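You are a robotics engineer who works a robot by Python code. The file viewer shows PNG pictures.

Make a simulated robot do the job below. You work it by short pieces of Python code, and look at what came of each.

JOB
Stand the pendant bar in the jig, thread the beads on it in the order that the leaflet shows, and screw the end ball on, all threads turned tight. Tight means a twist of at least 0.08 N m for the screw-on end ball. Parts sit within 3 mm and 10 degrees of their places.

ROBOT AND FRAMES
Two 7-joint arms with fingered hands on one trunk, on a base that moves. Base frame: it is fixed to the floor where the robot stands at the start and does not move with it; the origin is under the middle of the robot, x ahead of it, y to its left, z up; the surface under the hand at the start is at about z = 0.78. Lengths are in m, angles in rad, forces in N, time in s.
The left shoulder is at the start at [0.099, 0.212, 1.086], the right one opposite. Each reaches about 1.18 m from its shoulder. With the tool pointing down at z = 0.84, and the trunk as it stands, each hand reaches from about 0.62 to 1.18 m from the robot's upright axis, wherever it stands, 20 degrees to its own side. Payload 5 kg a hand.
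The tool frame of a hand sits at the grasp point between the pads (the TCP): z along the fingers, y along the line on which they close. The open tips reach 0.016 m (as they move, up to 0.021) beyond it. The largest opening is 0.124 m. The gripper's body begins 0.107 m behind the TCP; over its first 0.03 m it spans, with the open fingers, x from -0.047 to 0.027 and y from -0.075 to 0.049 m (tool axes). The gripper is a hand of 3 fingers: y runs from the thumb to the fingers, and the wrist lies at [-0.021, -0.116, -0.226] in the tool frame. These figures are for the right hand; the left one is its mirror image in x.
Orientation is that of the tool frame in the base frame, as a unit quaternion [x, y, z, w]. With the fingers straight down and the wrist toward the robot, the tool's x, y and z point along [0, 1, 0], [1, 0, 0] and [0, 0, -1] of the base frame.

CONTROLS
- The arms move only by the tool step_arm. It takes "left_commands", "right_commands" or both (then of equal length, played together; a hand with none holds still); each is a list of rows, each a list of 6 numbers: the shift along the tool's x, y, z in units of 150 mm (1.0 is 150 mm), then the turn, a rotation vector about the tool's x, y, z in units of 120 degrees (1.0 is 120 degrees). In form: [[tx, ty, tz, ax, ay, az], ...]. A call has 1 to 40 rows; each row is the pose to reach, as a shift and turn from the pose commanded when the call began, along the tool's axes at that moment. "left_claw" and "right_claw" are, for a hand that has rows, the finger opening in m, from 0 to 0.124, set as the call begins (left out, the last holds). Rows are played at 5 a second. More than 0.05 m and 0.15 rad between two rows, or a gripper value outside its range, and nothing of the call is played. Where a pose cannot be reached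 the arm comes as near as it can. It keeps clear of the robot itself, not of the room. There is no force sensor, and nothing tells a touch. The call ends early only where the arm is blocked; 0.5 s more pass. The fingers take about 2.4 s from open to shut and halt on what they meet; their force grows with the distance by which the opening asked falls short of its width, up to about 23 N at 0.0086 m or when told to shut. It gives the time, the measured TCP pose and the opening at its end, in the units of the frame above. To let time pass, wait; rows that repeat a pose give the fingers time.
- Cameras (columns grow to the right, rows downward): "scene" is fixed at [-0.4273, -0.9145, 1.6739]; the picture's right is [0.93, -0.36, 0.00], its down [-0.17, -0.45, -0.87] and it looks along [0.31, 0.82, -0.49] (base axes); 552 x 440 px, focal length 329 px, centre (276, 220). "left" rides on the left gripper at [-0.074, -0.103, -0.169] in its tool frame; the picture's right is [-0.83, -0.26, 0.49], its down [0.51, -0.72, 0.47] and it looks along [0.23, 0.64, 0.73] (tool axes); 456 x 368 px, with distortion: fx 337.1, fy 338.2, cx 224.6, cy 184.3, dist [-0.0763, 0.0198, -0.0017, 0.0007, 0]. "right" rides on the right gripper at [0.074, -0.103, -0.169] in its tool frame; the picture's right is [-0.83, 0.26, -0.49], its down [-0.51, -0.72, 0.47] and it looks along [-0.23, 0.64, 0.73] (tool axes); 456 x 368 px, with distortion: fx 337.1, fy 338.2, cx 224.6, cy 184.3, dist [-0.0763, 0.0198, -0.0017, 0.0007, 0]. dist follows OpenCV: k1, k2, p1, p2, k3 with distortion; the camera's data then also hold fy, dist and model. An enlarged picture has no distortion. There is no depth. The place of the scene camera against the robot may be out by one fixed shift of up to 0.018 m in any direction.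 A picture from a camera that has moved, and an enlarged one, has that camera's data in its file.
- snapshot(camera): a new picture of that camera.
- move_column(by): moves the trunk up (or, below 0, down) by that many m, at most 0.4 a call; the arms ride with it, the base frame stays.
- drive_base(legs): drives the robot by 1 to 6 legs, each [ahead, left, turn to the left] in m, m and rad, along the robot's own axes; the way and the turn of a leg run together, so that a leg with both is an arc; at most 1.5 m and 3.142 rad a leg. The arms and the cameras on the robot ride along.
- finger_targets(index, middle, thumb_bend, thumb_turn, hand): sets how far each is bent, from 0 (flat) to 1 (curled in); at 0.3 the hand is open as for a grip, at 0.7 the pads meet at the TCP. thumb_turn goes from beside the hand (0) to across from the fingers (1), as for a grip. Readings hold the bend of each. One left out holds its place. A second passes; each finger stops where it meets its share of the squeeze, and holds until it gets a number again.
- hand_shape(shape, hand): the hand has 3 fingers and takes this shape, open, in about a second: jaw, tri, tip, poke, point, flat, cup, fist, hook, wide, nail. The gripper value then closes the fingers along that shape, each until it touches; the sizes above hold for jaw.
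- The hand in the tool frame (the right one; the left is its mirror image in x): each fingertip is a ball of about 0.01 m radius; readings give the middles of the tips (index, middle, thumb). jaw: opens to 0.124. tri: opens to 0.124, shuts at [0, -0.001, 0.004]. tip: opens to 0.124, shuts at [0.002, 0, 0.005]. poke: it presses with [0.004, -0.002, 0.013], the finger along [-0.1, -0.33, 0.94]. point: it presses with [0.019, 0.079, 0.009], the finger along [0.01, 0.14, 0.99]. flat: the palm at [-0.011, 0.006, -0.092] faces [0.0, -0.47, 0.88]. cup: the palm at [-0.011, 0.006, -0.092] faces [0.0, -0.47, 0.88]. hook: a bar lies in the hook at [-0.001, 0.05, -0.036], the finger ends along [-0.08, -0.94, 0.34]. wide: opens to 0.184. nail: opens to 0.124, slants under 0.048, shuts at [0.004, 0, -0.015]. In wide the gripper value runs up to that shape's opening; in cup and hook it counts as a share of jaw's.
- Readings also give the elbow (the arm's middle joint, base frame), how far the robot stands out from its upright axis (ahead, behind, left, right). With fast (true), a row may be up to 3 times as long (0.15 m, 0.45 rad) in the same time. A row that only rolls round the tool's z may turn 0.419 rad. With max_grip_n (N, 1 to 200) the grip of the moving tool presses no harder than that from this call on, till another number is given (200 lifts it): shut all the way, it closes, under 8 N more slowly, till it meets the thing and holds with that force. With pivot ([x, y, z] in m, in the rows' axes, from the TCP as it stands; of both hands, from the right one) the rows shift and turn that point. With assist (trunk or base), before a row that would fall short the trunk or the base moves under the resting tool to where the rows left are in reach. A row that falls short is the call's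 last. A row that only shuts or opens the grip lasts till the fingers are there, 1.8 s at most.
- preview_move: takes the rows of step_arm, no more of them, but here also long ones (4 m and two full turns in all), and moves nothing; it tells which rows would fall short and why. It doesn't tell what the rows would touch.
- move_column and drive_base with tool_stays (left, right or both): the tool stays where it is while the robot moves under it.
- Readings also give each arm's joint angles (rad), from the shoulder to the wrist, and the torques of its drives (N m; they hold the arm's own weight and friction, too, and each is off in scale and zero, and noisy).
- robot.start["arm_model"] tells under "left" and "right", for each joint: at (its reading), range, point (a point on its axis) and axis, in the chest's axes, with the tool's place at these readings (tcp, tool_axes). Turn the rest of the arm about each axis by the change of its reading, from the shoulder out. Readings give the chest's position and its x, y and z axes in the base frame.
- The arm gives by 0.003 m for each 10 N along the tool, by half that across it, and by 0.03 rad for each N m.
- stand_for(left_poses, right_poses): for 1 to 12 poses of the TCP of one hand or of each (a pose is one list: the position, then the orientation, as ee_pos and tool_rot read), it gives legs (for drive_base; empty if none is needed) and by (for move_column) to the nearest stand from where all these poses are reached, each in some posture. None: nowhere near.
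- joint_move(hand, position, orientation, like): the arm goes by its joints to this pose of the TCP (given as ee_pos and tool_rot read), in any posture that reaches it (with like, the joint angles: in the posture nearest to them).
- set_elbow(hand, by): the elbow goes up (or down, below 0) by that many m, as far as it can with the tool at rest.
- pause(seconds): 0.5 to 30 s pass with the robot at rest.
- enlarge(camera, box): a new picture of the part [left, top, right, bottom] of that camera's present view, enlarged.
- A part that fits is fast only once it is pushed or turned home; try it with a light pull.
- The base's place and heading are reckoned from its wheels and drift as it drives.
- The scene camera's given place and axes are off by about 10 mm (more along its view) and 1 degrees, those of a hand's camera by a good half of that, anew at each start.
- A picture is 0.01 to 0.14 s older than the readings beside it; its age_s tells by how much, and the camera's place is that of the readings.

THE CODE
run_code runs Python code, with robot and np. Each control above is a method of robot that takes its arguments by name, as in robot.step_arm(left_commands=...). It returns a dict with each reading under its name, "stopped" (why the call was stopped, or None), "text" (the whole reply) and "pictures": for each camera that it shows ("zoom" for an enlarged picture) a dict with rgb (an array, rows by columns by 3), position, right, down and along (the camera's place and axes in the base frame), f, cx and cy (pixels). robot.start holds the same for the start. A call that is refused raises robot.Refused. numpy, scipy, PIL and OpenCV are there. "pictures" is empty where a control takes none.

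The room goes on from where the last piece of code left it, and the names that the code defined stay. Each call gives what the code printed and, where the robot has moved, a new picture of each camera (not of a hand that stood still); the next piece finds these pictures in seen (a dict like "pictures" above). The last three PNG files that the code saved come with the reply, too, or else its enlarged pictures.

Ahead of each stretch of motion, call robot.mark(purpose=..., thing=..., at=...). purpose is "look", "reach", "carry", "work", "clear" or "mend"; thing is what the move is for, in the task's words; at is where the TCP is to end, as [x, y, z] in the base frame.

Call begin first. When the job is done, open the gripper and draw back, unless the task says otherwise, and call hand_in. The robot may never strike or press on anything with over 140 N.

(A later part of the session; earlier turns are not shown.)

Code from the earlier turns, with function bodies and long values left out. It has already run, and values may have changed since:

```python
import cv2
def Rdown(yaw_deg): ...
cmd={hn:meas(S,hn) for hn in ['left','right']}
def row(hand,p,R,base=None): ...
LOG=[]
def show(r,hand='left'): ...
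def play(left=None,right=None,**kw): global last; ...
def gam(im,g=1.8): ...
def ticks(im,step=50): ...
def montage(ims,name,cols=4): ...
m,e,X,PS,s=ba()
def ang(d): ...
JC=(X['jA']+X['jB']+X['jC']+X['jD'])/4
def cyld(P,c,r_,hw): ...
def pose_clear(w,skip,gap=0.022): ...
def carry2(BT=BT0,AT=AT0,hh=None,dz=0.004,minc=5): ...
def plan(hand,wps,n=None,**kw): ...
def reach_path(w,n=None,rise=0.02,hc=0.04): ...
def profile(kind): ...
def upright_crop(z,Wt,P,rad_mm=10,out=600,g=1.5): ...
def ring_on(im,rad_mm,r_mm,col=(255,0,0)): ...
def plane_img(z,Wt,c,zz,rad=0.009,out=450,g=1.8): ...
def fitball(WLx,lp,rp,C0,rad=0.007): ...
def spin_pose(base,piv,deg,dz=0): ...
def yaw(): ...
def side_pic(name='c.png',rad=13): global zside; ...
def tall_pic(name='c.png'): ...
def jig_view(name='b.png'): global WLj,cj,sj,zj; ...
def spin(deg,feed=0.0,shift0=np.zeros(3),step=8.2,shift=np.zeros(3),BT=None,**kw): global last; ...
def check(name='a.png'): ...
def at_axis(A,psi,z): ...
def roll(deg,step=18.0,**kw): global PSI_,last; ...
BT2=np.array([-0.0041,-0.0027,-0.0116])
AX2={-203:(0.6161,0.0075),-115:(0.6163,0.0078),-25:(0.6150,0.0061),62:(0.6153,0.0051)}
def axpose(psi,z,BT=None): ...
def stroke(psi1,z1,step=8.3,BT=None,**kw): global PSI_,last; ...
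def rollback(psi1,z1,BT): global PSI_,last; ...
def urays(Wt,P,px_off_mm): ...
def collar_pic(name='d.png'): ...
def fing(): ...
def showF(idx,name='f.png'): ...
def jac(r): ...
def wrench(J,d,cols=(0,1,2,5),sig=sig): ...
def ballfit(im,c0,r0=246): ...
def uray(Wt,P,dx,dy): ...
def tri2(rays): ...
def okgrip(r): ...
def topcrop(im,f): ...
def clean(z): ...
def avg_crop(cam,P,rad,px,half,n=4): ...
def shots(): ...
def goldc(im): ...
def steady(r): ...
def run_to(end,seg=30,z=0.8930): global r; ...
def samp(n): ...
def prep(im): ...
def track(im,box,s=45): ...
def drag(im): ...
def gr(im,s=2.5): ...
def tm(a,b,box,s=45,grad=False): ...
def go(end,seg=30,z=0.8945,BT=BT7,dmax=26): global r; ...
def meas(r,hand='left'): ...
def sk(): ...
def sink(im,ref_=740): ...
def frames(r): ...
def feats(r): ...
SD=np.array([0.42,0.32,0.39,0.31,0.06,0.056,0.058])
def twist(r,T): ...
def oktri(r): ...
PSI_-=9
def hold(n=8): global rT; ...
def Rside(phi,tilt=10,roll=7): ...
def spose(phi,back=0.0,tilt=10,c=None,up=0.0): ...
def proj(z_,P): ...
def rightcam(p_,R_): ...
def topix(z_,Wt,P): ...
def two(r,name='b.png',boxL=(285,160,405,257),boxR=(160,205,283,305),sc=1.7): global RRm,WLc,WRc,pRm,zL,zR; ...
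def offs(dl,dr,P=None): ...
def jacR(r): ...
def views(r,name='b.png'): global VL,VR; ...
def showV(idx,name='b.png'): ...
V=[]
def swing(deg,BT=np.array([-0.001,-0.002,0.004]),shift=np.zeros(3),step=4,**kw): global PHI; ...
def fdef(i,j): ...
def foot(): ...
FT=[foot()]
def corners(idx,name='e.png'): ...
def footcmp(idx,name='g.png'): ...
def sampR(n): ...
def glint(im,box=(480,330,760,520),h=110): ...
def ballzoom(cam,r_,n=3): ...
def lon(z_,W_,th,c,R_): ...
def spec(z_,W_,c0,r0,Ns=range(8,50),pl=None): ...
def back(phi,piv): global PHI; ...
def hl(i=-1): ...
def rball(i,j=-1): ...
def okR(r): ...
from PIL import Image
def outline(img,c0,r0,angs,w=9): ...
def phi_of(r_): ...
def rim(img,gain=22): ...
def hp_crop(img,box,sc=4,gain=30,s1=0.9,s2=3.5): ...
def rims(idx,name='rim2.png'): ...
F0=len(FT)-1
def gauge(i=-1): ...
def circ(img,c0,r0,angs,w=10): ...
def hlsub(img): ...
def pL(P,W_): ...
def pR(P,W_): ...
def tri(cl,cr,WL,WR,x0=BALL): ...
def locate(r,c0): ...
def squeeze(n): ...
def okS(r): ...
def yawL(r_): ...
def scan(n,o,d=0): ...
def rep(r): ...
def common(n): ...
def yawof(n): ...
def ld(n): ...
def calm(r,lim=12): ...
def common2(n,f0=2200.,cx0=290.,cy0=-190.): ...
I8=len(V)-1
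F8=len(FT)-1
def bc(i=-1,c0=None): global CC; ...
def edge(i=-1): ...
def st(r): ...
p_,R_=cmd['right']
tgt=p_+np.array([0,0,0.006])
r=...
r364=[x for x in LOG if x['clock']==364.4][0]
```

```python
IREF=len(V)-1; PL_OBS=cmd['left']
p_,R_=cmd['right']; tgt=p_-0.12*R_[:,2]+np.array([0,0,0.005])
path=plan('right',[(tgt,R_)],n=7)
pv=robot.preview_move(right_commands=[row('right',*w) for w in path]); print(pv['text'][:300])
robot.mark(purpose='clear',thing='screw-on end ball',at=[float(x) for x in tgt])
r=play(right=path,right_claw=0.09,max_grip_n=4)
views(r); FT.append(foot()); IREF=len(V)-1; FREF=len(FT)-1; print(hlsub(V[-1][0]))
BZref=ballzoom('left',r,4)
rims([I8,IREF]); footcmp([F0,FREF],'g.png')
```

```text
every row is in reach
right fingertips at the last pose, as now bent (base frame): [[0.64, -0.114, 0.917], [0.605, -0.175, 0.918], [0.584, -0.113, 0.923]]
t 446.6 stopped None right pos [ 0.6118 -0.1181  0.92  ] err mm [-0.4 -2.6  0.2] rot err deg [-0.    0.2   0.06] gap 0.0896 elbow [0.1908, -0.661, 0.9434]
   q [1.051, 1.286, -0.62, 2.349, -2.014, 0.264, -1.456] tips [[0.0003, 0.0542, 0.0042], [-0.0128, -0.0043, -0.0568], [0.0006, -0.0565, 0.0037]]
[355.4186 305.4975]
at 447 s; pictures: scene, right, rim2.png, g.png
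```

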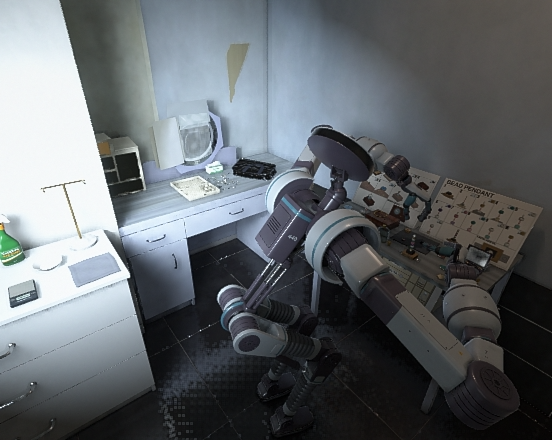

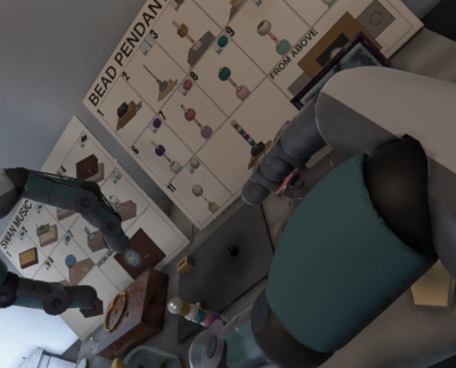

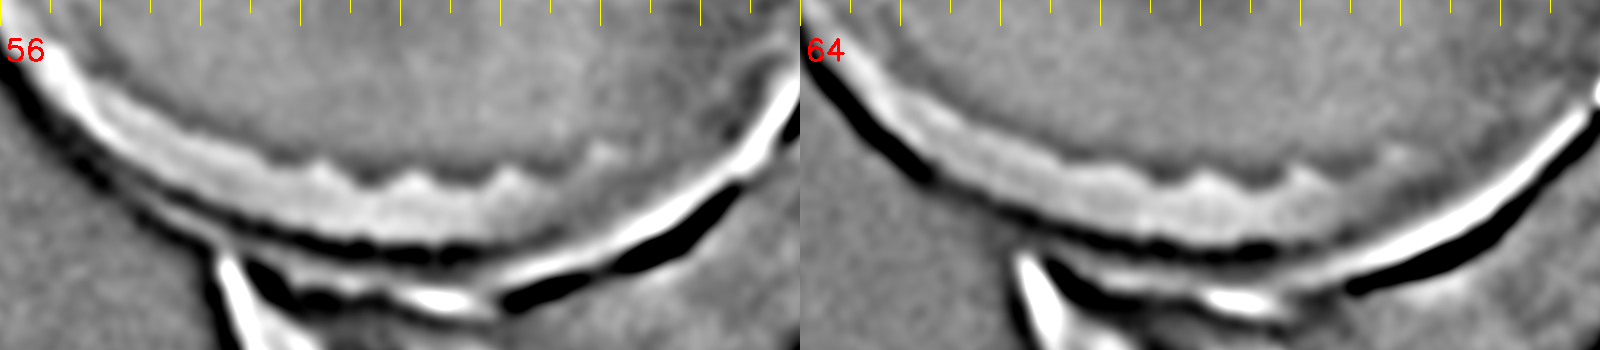

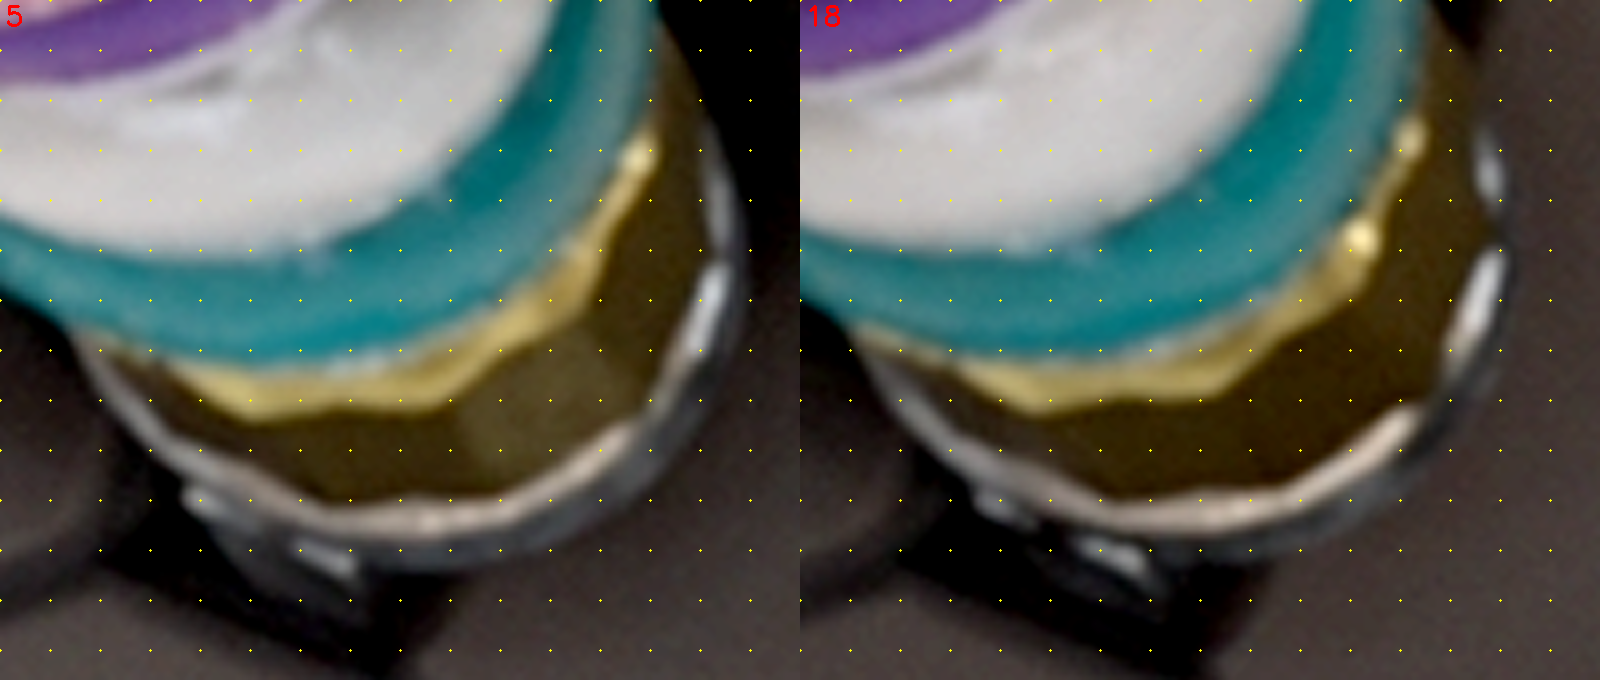

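```python
import inspect
robot.mark(purpose='reach',thing='screw-on end ball',at=[0.6154,0.0078,0.8955])
r=robot.hand_shape(shape='tip',hand='left')
print(r['left_ee_pos'],r['left_fingertips'])
pG=np.array([0.6154,0.0078,0.8955])
path=plan('left',[(pG+[0.004,0.008,0.035],Rdown(-2)),(pG+[0,0,0.018],Rdown(2)),(pG+[0,0,0.001],Rdown(2))],n=11)
r=play(left=path,left_claw=0.028,max_grip_n=4); PSI_=2
print(r['left_fingertips'])
a=cv2.resize(gam(fing(),1.8),None,fx=1.7,fy=1.7,interpolation=cv2.INTER_CUBIC)
b=cv2.resize(gam(robot.enlarge(camera='right',box=[130,255,228,334])['pictures']['zoom']['rgb'],1.8),None,fx=1.7,fy=1.7,interpolation=cv2.INTER_CUBIC)
montage([a,ld(788),b],'b.png',2)
```

```text
[0.6432, 0.0575, 0.9526] [[-0.0007, 0.0663, 0.0045], [0.0123, -0.0039, -0.0518], [0.0, -0.0715, 0.003]]
t 450.0 stopped None left pos [0.6162 0.0077 0.8954] err mm [ 0.8 -0.1 -1.1] rot err deg [ 0.08 -0.08  0.11] gap 0.0288 elbow [0.4912, 0.4578, 1.2074]
   q [2.567, 0.613, -1.815, 2.299, 1.121, -1.457, 1.775] tips [[-0.0024, 0.0221, 0.0057], [0.0129, -0.0049, -0.057], [-0.0001, -0.0234, 0.0028]]
[[-0.0024, 0.0221, 0.0057], [0.0129, -0.0049, -0.057], [-0.0001, -0.0234, 0.0028]]
at 450 s; pictures: scene, left, b.png
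```

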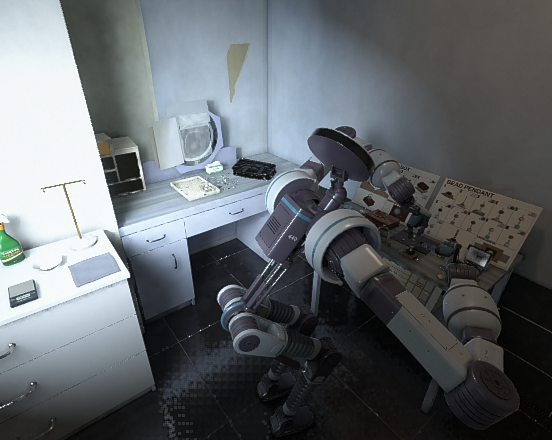

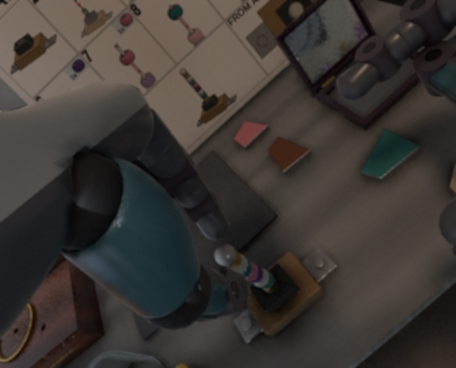

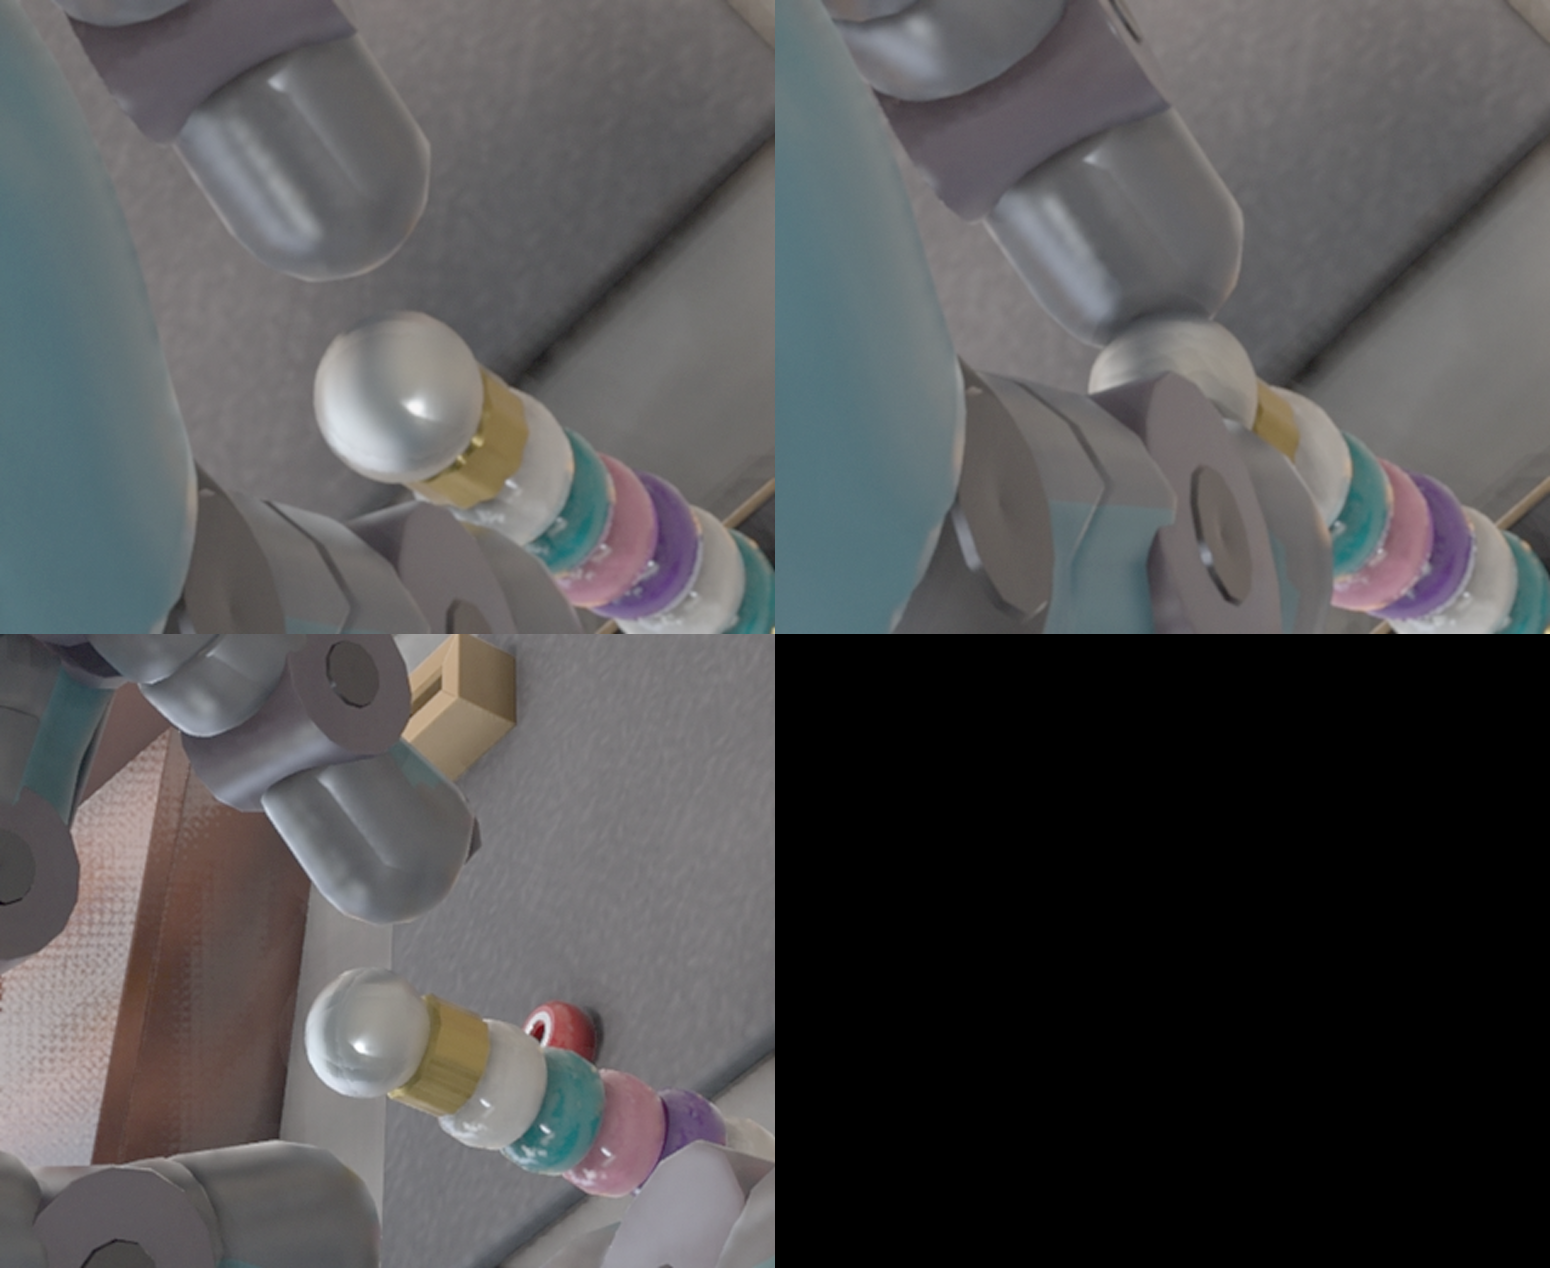

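```python
robot.mark(purpose='work',thing='screw-on end ball',at=[0.6154,0.0078,0.8955])
r=play(left=[cmd['left']],left_claw=0.0,max_grip_n=4)
a=cv2.resize(gam(fing(),1.8),None,fx=1.7,fy=1.7,interpolation=cv2.INTER_CUBIC)
b=cv2.resize(gam(robot.enlarge(camera='right',box=[130,255,228,334])['pictures']['zoom']['rgb'],1.8),None,fx=1.7,fy=1.7,interpolation=cv2.INTER_CUBIC)
montage([a,ld(788),b],'b.png',2)
```

```text
t 451.7 stopped None left pos [0.6173 0.0076 0.8958] err mm [ 1.9 -0.2 -0.7] rot err deg [ 0.   -0.16  0.11] gap 0.0085 elbow [0.4899, 0.4598, 1.2099]
   q [2.569, 0.614, -1.813, 2.3, 1.121, -1.457, 1.775] tips [[-0.0029, 0.0145, 0.0054], [0.0132, -0.0048, -0.0631], [0.0002, -0.0145, 0.0037]]
at 452 s; pictures: scene, left, b.png
```

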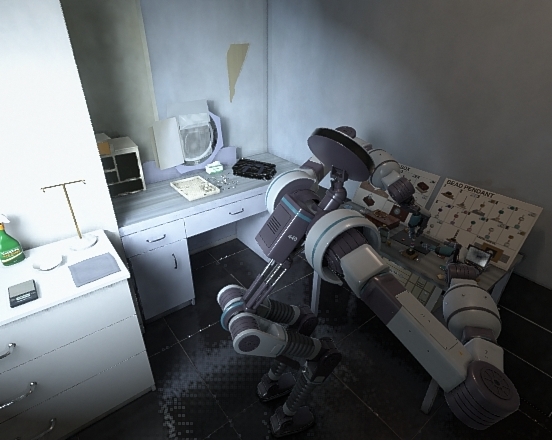

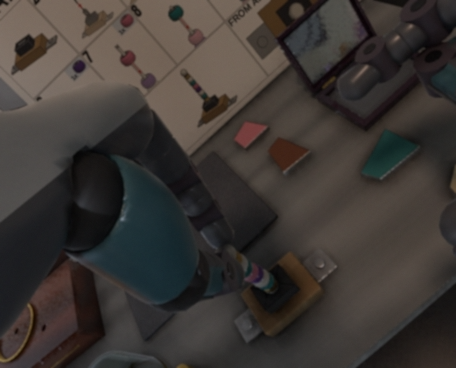

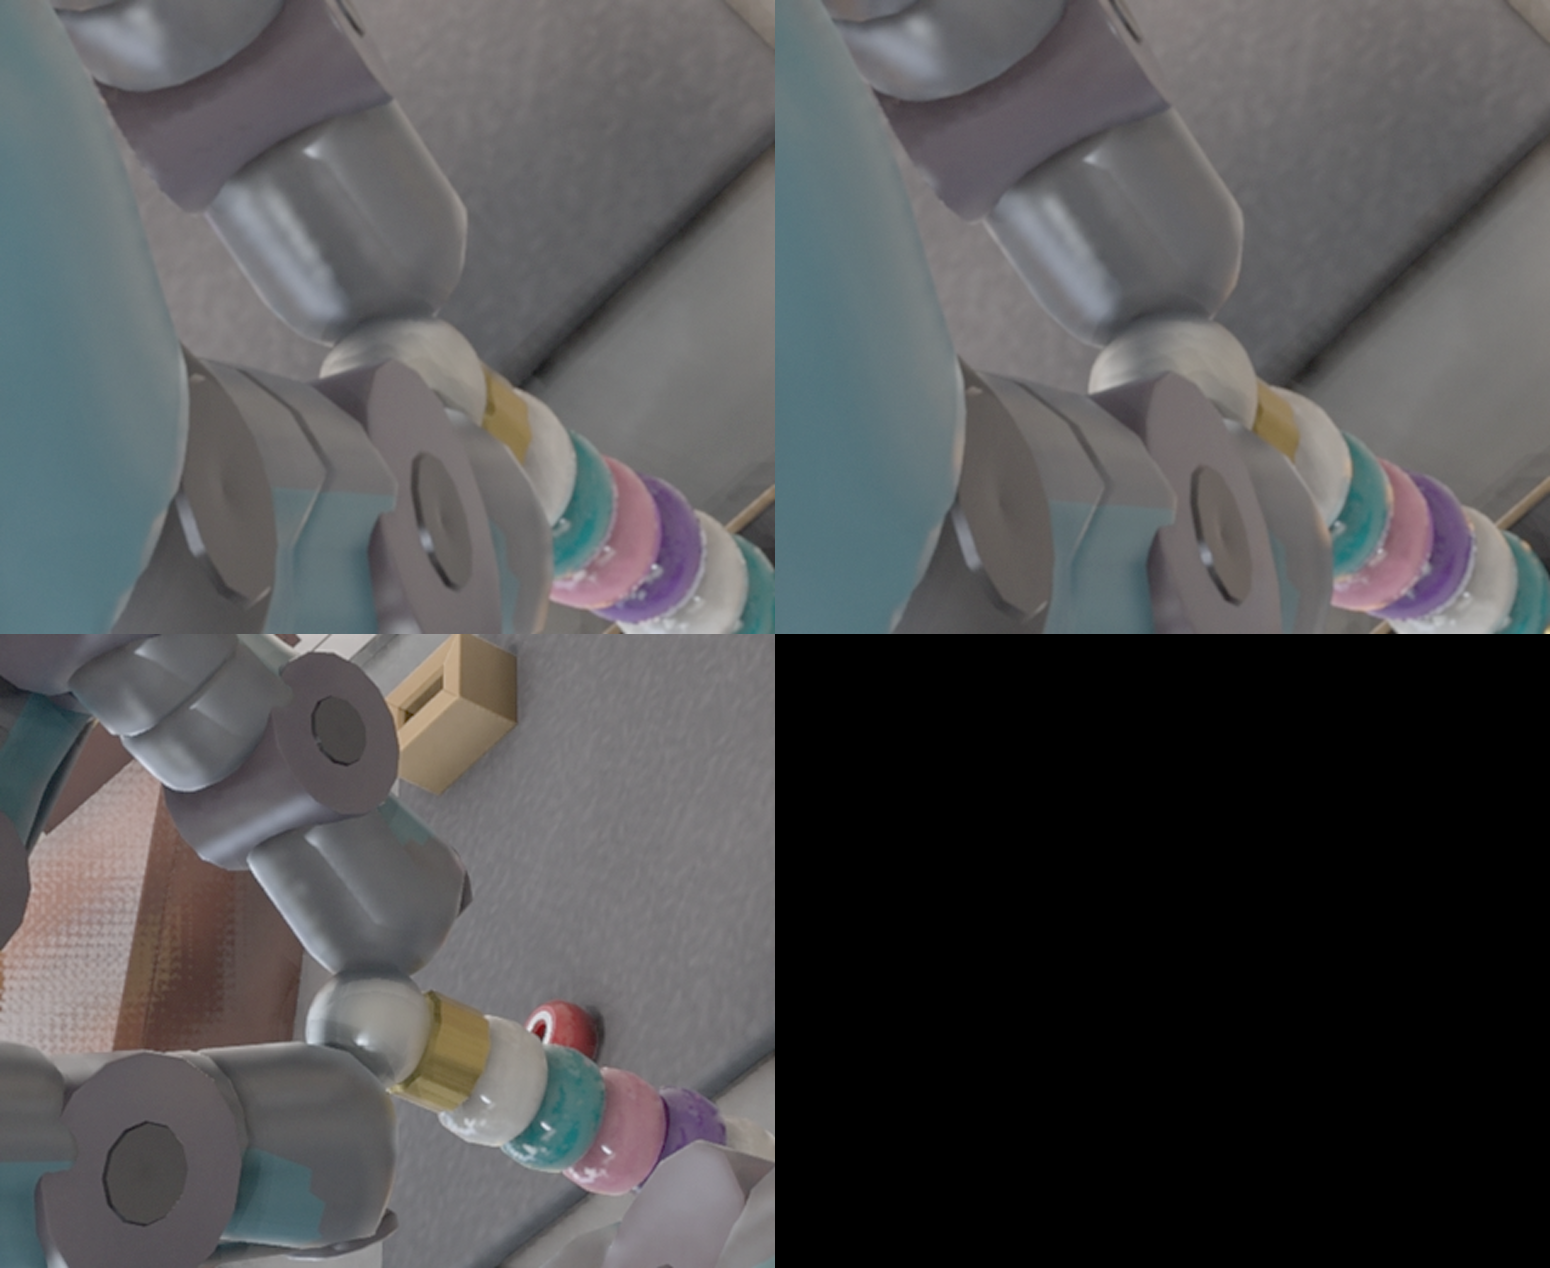

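```python
BTt=np.array([-0.0015,-0.0005,0.0065])
ang=np.cumsum([6,14,22,23.5,23.5,18,8])
rows=[[0,0,0,0,0,a_/120] for a_ in ang]
print(ang)
try:
    pv=robot.preview_move(left_commands=rows,pivot=list(map(float,BTt)))
except Exception as e:
    print(e); pv=robot.preview_move(left_commands=rows)
print(pv['text'][:1500])
print([ (j['range']) for j in robot.start['arm_model']['left']['joints']] if 'joints' in robot.start['arm_model']['left'] else robot.start['arm_model']['left'])
```

```text
[  6.   20.   42.   65.5  89.  107.  115. ]
every row is in reach
left fingertips at the last pose, as now bent (base frame): [[0.609, -0.007, 0.891], [0.631, 0.003, 0.959], [0.623, 0.018, 0.892]]
{'at': [1.53833, 1.28055, -0.15952, 2.27853, 1.42576, -1.83591, 0.74979], 'range': [[-1.15192, 2.96706], [-0.40143, 2.56563], [-2.56563, 2.56563], [0.03491, 2.51327], [-2.86234, 2.86234], [-2.00713, 2.00713], [-3.00197, 3.00197]], 'point': [[0.02, 0.1279, 0.0], [0.02, 0.2117, 0.0], [0.0611, 0.3492, -0.0013], [0.1635, 0.6685, 0.0308], [0.1691, 0.6006, 0.1597], [0.1553, 0.4032, 0.3856], [0.2079, 0.4032, 0.3696]], 'axis': [[0.0, -1.0, 0.0], [0.0325, 0.0, 0.9995], [-0.2861, -0.9582, 0.0093], [0.9403, -0.2826, -0.1896], [0.046, 0.6575, -0.7521], [-0.1978, -0.732, -0.652], [-0.957, 0.0003, 0.29]], 'slides': [False, False, False, False, False, False, False], 'tcp': [0.3818, 0.3818, 0.2718], 'tool_axes': [[0.0002, 1.0, -0.0003], [0.8076, 0.0, 0.5898], [0.5898, -0.0004, -0.8076]]}
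at 452 s; pictures: scene
```

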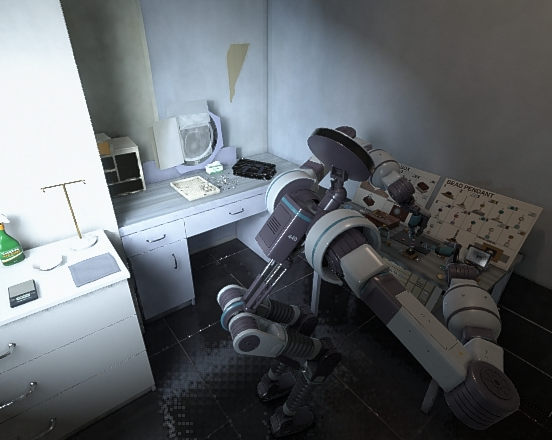

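```python
Ra=Rdown(2); Rb=Rdown(2-115)
dA=np.array([0.0010,0.0018])
dP=np.linalg.solve((Ra-Rb)[:2,:2],dA); PV=BTt+np.array([dP[0],dP[1],0]); print(PV)
robot.mark(purpose='work',thing='screw-on end ball',at=[0.616,0.007,0.8955])
r=play(left=[cmd['left']],left_claw=0.0,max_grip_n=15)
tips=np.array(r['left_fingertips']); gapc=np.linalg.norm(tips[0]-tips[2]); print('tip dist',gapc)
a0=cv2.resize(gam(fing(),1.8),None,fx=1.7,fy=1.7,interpolation=cv2.INTER_CUBIC)
if gapc>0.025:
    p0,Ra=cmd['left']
    r=robot.step_arm(left_commands=rows,pivot=list(map(float,PV))); last=r; LOG.append(r)
    cmd['left']=(p0+(Ra-Rb)@PV,Rb); PSI_=2-115; show(r); print(r['left_joint torques'])
a=cv2.resize(gam(fing(),1.8),None,fx=1.7,fy=1.7,interpolation=cv2.INTER_CUBIC)
b=cv2.resize(gam(robot.enlarge(camera='right',box=[130,255,228,334])['pictures']['zoom']['rgb'],1.8),None,fx=1.7,fy=1.7,interpolation=cv2.INTER_CUBIC)
montage([a0,a,b],'b.png',2)
```

```text
[-0.001   0.0006  0.0065]
t 452.4 stopped None left pos [0.6173 0.0076 0.8961] err mm [ 1.9 -0.2 -0.4] rot err deg [ 0.   -0.16  0.11] gap 0.0074 elbow [0.4899, 0.4598, 1.2099]
   q [2.569, 0.614, -1.813, 2.3, 1.121, -1.457, 1.775] tips [[-0.0032, 0.0137, 0.0047], [0.0133, -0.0037, -0.069], [-0.0004, -0.0128, 0.0025]]
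tip dist 0.026738174956417653
t 454.7 stopped None left pos [0.618  0.0066 0.898 ] err mm [ 0.9 -0.4  1.5] rot err deg [-0.27 -0.18  0.16] gap 0.0078 elbow [0.4858, 0.5036, 1.1043]
   q [2.297, 0.724, -1.562, 1.906, 2.129, -1.159, -0.88] tips [[-0.0032, 0.0137, 0.0047], [0.0126, -0.004, -0.0641], [-0.0014, -0.0126, 0.0037]]
[36.33, -2.91, 14.21, -0.29, 0.23, 0.22, 0.15]
at 455 s; pictures: scene, left, b.png
```

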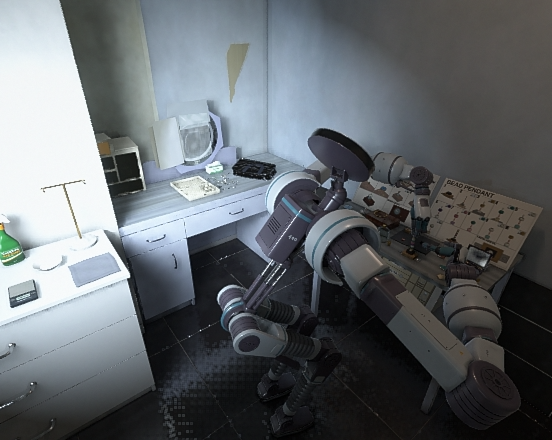

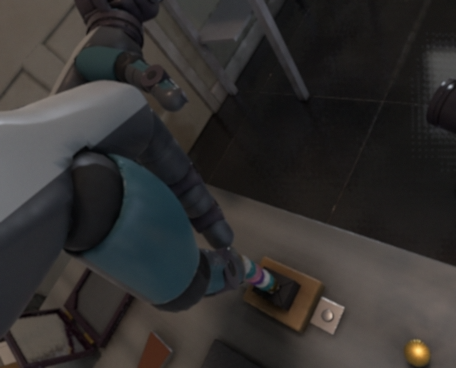

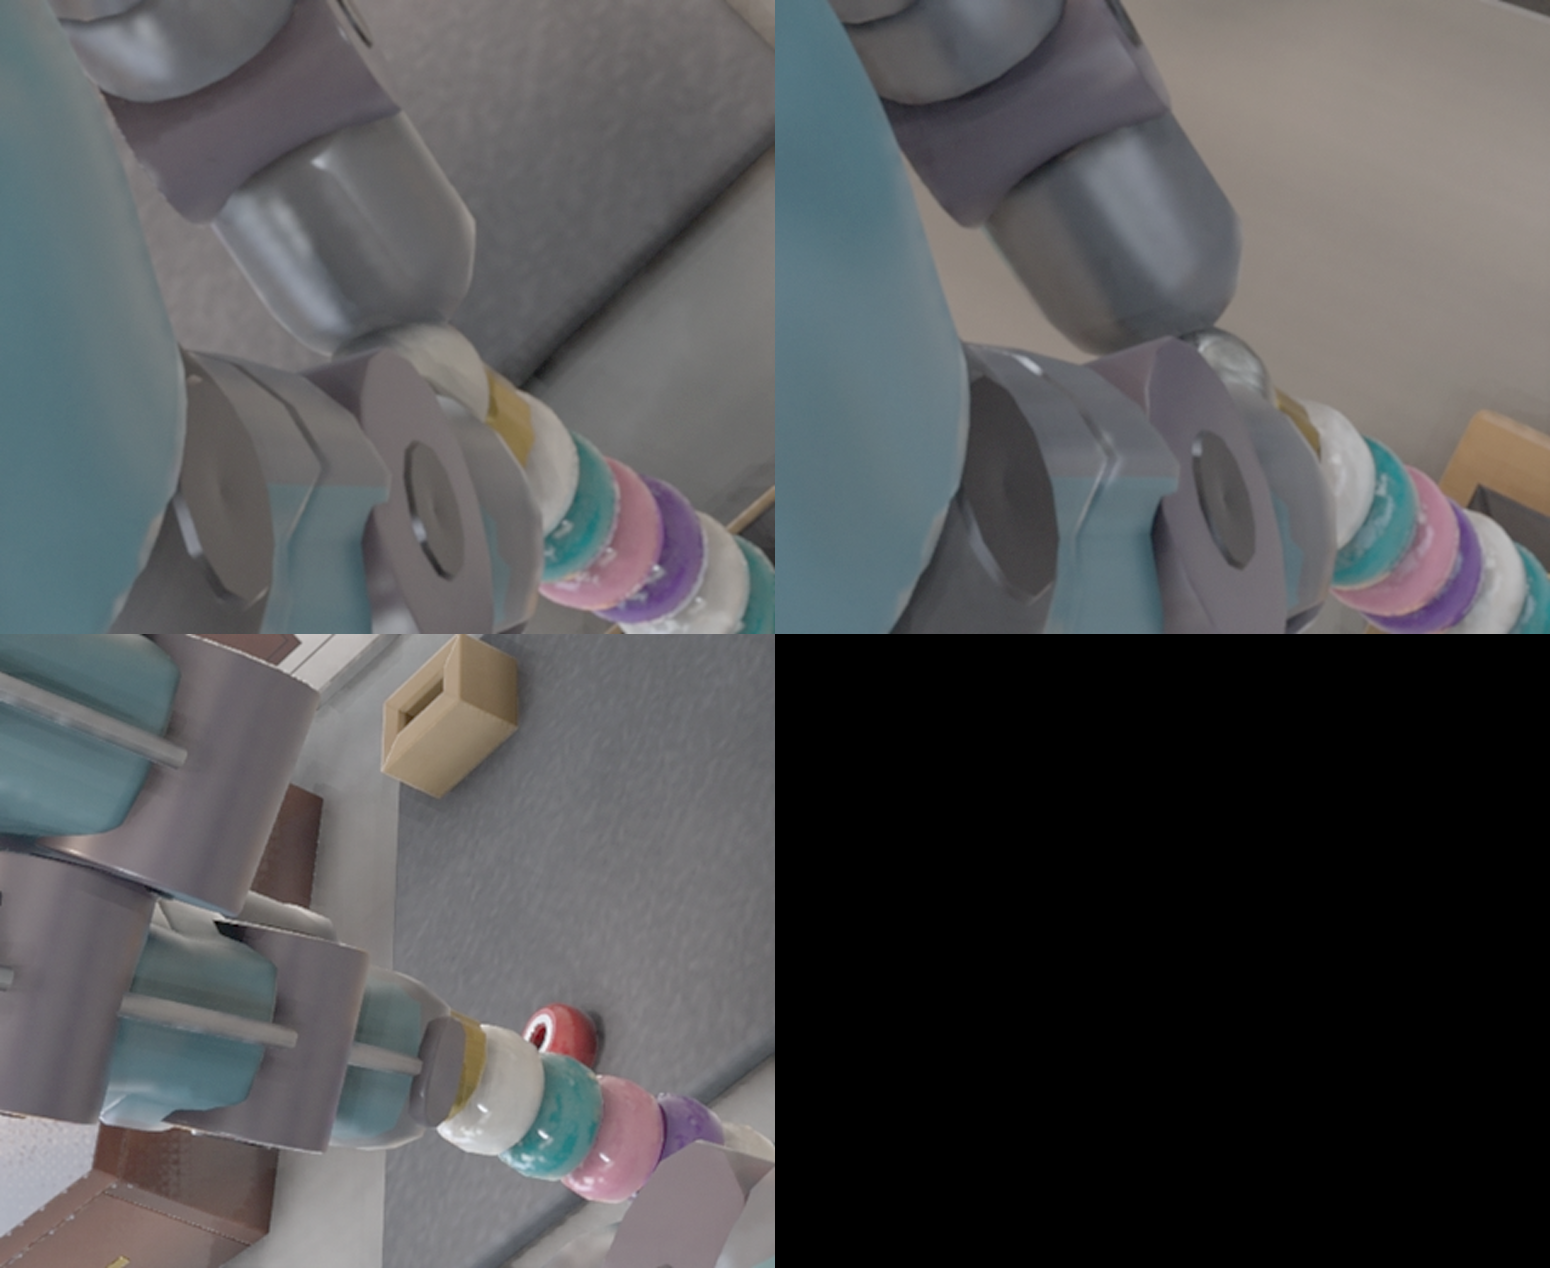

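```python
robot.mark(purpose='clear',thing='screw-on end ball',at=list(map(float,PL_OBS[0])))
p0,Ra=cmd['left']
r=play(left=[cmd['left']],left_claw=0.036,max_grip_n=4)
path=plan('left',[(p0+[0,0,0.022],Rdown(-108)),(p0+[0.008,0.018,0.048],Rdown(-70)),PL_OBS],n=14)
r=play(left=path); PSI_=-24
views(r); print(len(V)-1, hlsub(V[-1][0]), hlsub(V[IREF][0]))
rims([IREF,len(V)-1])
montage([V[IREF][0],V[-1][0]],'b.png',2)
```

```text
t 456.2 stopped None left pos [0.6177 0.0071 0.896 ] err mm [ 0.6  0.1 -0.5] rot err deg [ 0.09 -0.14  0.16] gap 0.0368 elbow [0.4846, 0.5005, 1.1013]
   q [2.295, 0.723, -1.566, 1.906, 2.128, -1.161, -0.878] tips [[-0.0008, 0.0283, 0.0044], [0.0125, -0.0056, -0.0576], [-0.0001, -0.0284, 0.0034]]
t 459.7 stopped None left pos [0.6419 0.0571 0.952 ] err mm [ 0.4  0.3 -0.1] rot err deg [-0.25 -0.03 -0.08] gap 0.0374 elbow [0.4178, 0.5433, 1.2072]
   q [2.649, 0.846, -1.799, 2.246, 1.292, -1.121, 1.093] tips [[-0.0008, 0.0283, 0.0044], [0.0113, -0.0051, -0.0564], [-0.0001, -0.0284, 0.0034]]
65 [349.5141 322.9605] [355.4186 305.4975]
at 460 s; pictures: scene, left, rim2.png, b.png
```

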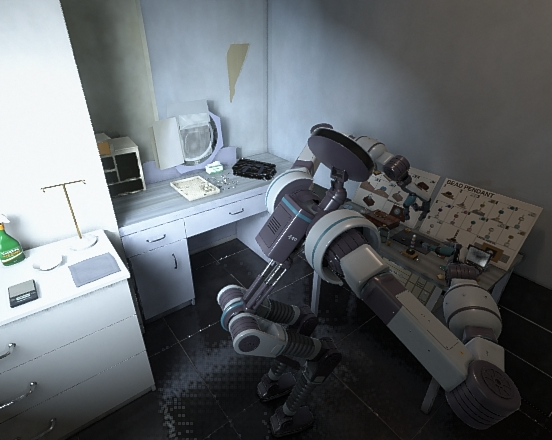

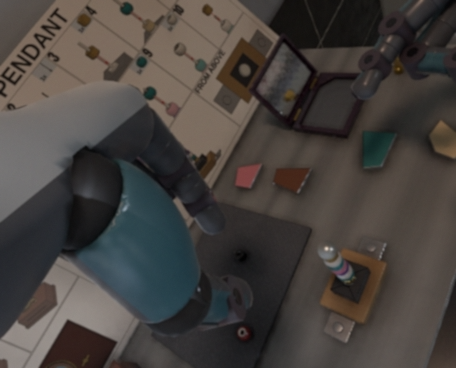

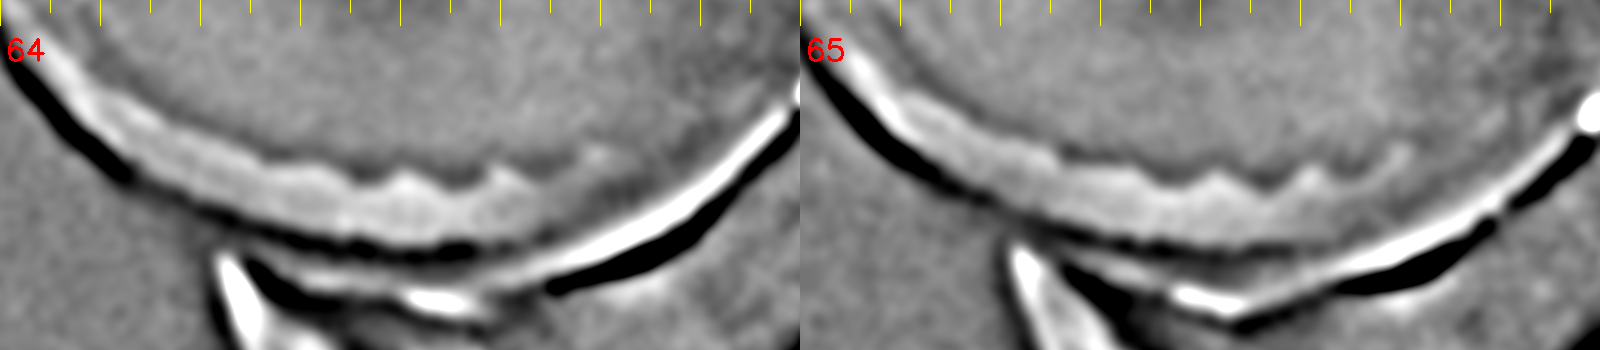

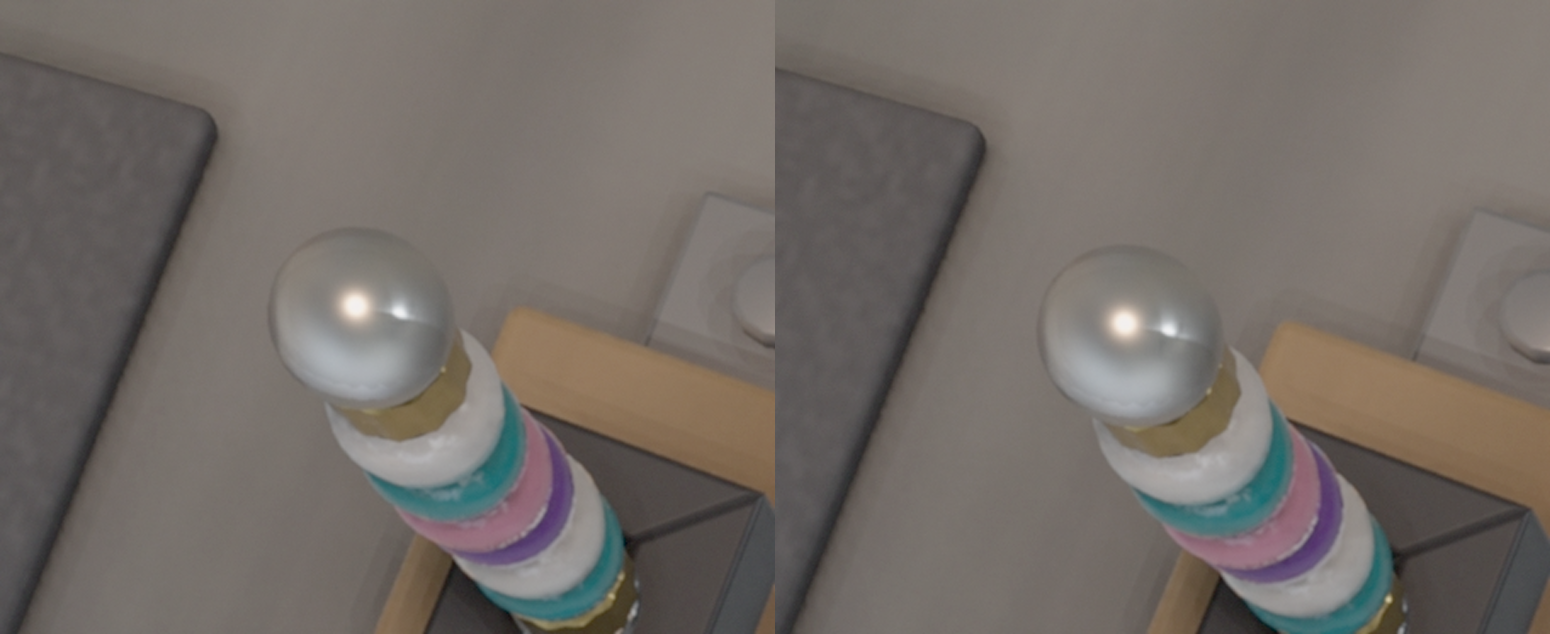

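```python
print(SD)
for x in LOG[-7:]:
    print(x.get('time',x['text'][:12]), x['left_joint torques'], x['left_ee_pos'])
for x in LOG[-5:-1]:
    try: twist(x,x['left_joint torques'])
    except Exception as e: print(e)
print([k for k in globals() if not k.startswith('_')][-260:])
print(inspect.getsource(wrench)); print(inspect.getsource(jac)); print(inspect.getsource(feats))
```

```text
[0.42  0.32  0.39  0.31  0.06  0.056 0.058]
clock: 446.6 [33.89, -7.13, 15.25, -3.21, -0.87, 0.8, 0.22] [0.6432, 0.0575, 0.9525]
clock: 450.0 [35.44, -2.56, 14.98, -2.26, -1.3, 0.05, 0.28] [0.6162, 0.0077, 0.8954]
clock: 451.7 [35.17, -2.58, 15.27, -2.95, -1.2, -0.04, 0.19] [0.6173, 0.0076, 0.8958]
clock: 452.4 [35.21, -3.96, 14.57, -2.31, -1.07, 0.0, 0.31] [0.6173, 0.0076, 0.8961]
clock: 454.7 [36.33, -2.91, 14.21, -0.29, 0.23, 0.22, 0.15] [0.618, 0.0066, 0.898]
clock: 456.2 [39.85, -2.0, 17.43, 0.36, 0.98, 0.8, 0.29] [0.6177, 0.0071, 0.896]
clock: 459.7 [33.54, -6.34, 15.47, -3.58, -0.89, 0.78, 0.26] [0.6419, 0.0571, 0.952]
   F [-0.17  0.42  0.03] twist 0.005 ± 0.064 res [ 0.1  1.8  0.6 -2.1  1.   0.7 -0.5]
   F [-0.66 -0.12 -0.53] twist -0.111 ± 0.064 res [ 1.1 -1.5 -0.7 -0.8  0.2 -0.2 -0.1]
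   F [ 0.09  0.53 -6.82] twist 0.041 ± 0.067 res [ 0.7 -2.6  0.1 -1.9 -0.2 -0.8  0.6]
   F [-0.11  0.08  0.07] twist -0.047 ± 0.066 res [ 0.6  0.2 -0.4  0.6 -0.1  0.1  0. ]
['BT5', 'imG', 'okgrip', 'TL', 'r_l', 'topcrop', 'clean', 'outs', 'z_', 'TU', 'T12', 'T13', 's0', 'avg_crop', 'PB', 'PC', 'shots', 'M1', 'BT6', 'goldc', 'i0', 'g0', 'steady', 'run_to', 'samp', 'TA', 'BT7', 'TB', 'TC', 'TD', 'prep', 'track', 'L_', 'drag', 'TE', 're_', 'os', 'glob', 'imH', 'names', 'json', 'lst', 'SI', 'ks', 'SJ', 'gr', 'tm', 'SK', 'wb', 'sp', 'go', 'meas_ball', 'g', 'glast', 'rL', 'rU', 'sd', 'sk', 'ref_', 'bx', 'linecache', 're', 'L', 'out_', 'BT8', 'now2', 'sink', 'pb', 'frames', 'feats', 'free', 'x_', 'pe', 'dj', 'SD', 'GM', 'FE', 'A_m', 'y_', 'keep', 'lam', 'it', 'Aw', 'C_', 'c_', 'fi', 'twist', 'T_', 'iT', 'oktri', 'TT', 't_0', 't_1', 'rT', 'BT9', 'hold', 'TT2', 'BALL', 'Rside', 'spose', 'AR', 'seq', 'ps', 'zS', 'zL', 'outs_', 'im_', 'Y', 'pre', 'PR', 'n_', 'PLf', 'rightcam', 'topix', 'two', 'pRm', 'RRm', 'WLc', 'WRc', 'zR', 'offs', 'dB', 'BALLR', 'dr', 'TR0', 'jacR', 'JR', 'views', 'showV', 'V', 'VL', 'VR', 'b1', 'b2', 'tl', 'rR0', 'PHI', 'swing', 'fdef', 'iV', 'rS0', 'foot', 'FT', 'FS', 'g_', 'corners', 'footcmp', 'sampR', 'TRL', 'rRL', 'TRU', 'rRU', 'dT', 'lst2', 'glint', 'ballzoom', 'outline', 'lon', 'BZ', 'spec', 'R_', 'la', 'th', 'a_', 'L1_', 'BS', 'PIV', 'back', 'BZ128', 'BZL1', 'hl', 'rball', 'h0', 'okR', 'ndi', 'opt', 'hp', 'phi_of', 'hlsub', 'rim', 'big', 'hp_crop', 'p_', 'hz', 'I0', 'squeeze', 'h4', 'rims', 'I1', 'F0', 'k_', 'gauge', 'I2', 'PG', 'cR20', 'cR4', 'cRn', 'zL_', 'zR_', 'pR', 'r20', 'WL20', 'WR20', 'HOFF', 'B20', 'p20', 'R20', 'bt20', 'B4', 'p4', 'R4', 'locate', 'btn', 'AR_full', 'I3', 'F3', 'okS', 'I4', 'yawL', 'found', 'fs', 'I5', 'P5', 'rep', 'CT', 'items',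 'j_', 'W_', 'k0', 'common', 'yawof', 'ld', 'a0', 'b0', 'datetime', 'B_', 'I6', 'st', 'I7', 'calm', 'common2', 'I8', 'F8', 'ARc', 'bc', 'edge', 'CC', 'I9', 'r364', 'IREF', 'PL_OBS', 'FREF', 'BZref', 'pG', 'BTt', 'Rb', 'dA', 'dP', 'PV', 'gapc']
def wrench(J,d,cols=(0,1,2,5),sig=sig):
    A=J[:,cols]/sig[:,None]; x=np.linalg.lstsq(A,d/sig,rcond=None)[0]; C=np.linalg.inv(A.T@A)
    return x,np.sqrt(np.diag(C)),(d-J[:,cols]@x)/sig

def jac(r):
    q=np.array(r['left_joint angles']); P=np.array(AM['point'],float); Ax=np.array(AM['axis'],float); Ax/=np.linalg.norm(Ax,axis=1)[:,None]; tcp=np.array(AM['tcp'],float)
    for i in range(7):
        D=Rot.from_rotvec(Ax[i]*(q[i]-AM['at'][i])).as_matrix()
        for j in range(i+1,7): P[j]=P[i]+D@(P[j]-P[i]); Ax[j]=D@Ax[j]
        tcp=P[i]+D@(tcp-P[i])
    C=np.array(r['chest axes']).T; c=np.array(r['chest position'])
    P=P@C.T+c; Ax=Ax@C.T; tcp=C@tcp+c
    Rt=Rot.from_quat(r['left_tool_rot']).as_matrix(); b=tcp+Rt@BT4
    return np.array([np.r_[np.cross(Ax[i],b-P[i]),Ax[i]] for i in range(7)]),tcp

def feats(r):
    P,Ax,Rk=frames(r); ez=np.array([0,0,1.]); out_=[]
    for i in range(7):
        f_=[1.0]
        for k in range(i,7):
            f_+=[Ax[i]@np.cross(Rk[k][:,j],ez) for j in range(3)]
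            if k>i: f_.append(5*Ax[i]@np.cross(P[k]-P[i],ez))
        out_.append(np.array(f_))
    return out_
at 460 s; pictures: none, as the robot has not moved
```

```python
pE=np.array([0.625,0.135,1.005])
robot.mark(purpose='clear',thing='pendant',at=list(map(float,pE)))
path=plan('left',[(pE,Rdown(-24))],n=6)
r=play(left=path,left_claw=0.10,max_grip_n=200)
zs=robot.enlarge(camera='scene',box=[398,228,432,255])['pictures']['zoom']
u=upright_crop(zs,PS['S'],JC+[0,0,0.042],55,900,1.7)
b=cv2.resize(gam(robot.enlarge(camera='right',box=[150,270,274,368])['pictures']['zoom']['rgb'],1.8),None,fx=1.7,fy=1.7,interpolation=cv2.INTER_CUBIC)
Image.fromarray(np.asarray(u)).save('fin1.png'); Image.fromarray(b).save('fin2.png')
print(r['right_ee_pos'],r['left_ee_pos'])
```

```text
t 461.4 stopped None left pos [0.6277 0.1352 1.0043] err mm [ 2.7  0.2 -0.7] rot err deg [-0.1  -0.06 -0.08] gap 0.1024 elbow [0.3529, 0.607, 1.178]
   q [2.618, 1.038, -1.632, 2.269, 1.428, -1.222, 0.885] tips [[-0.0005, 0.0589, 0.0053], [0.0113, -0.0051, -0.0564], [0.0004, -0.0611, 0.004]]
[0.6124, -0.1176, 0.9217] [0.6277, 0.1352, 1.0043]
at 461 s; pictures: scene, left, fin1.png, fin2.png
```

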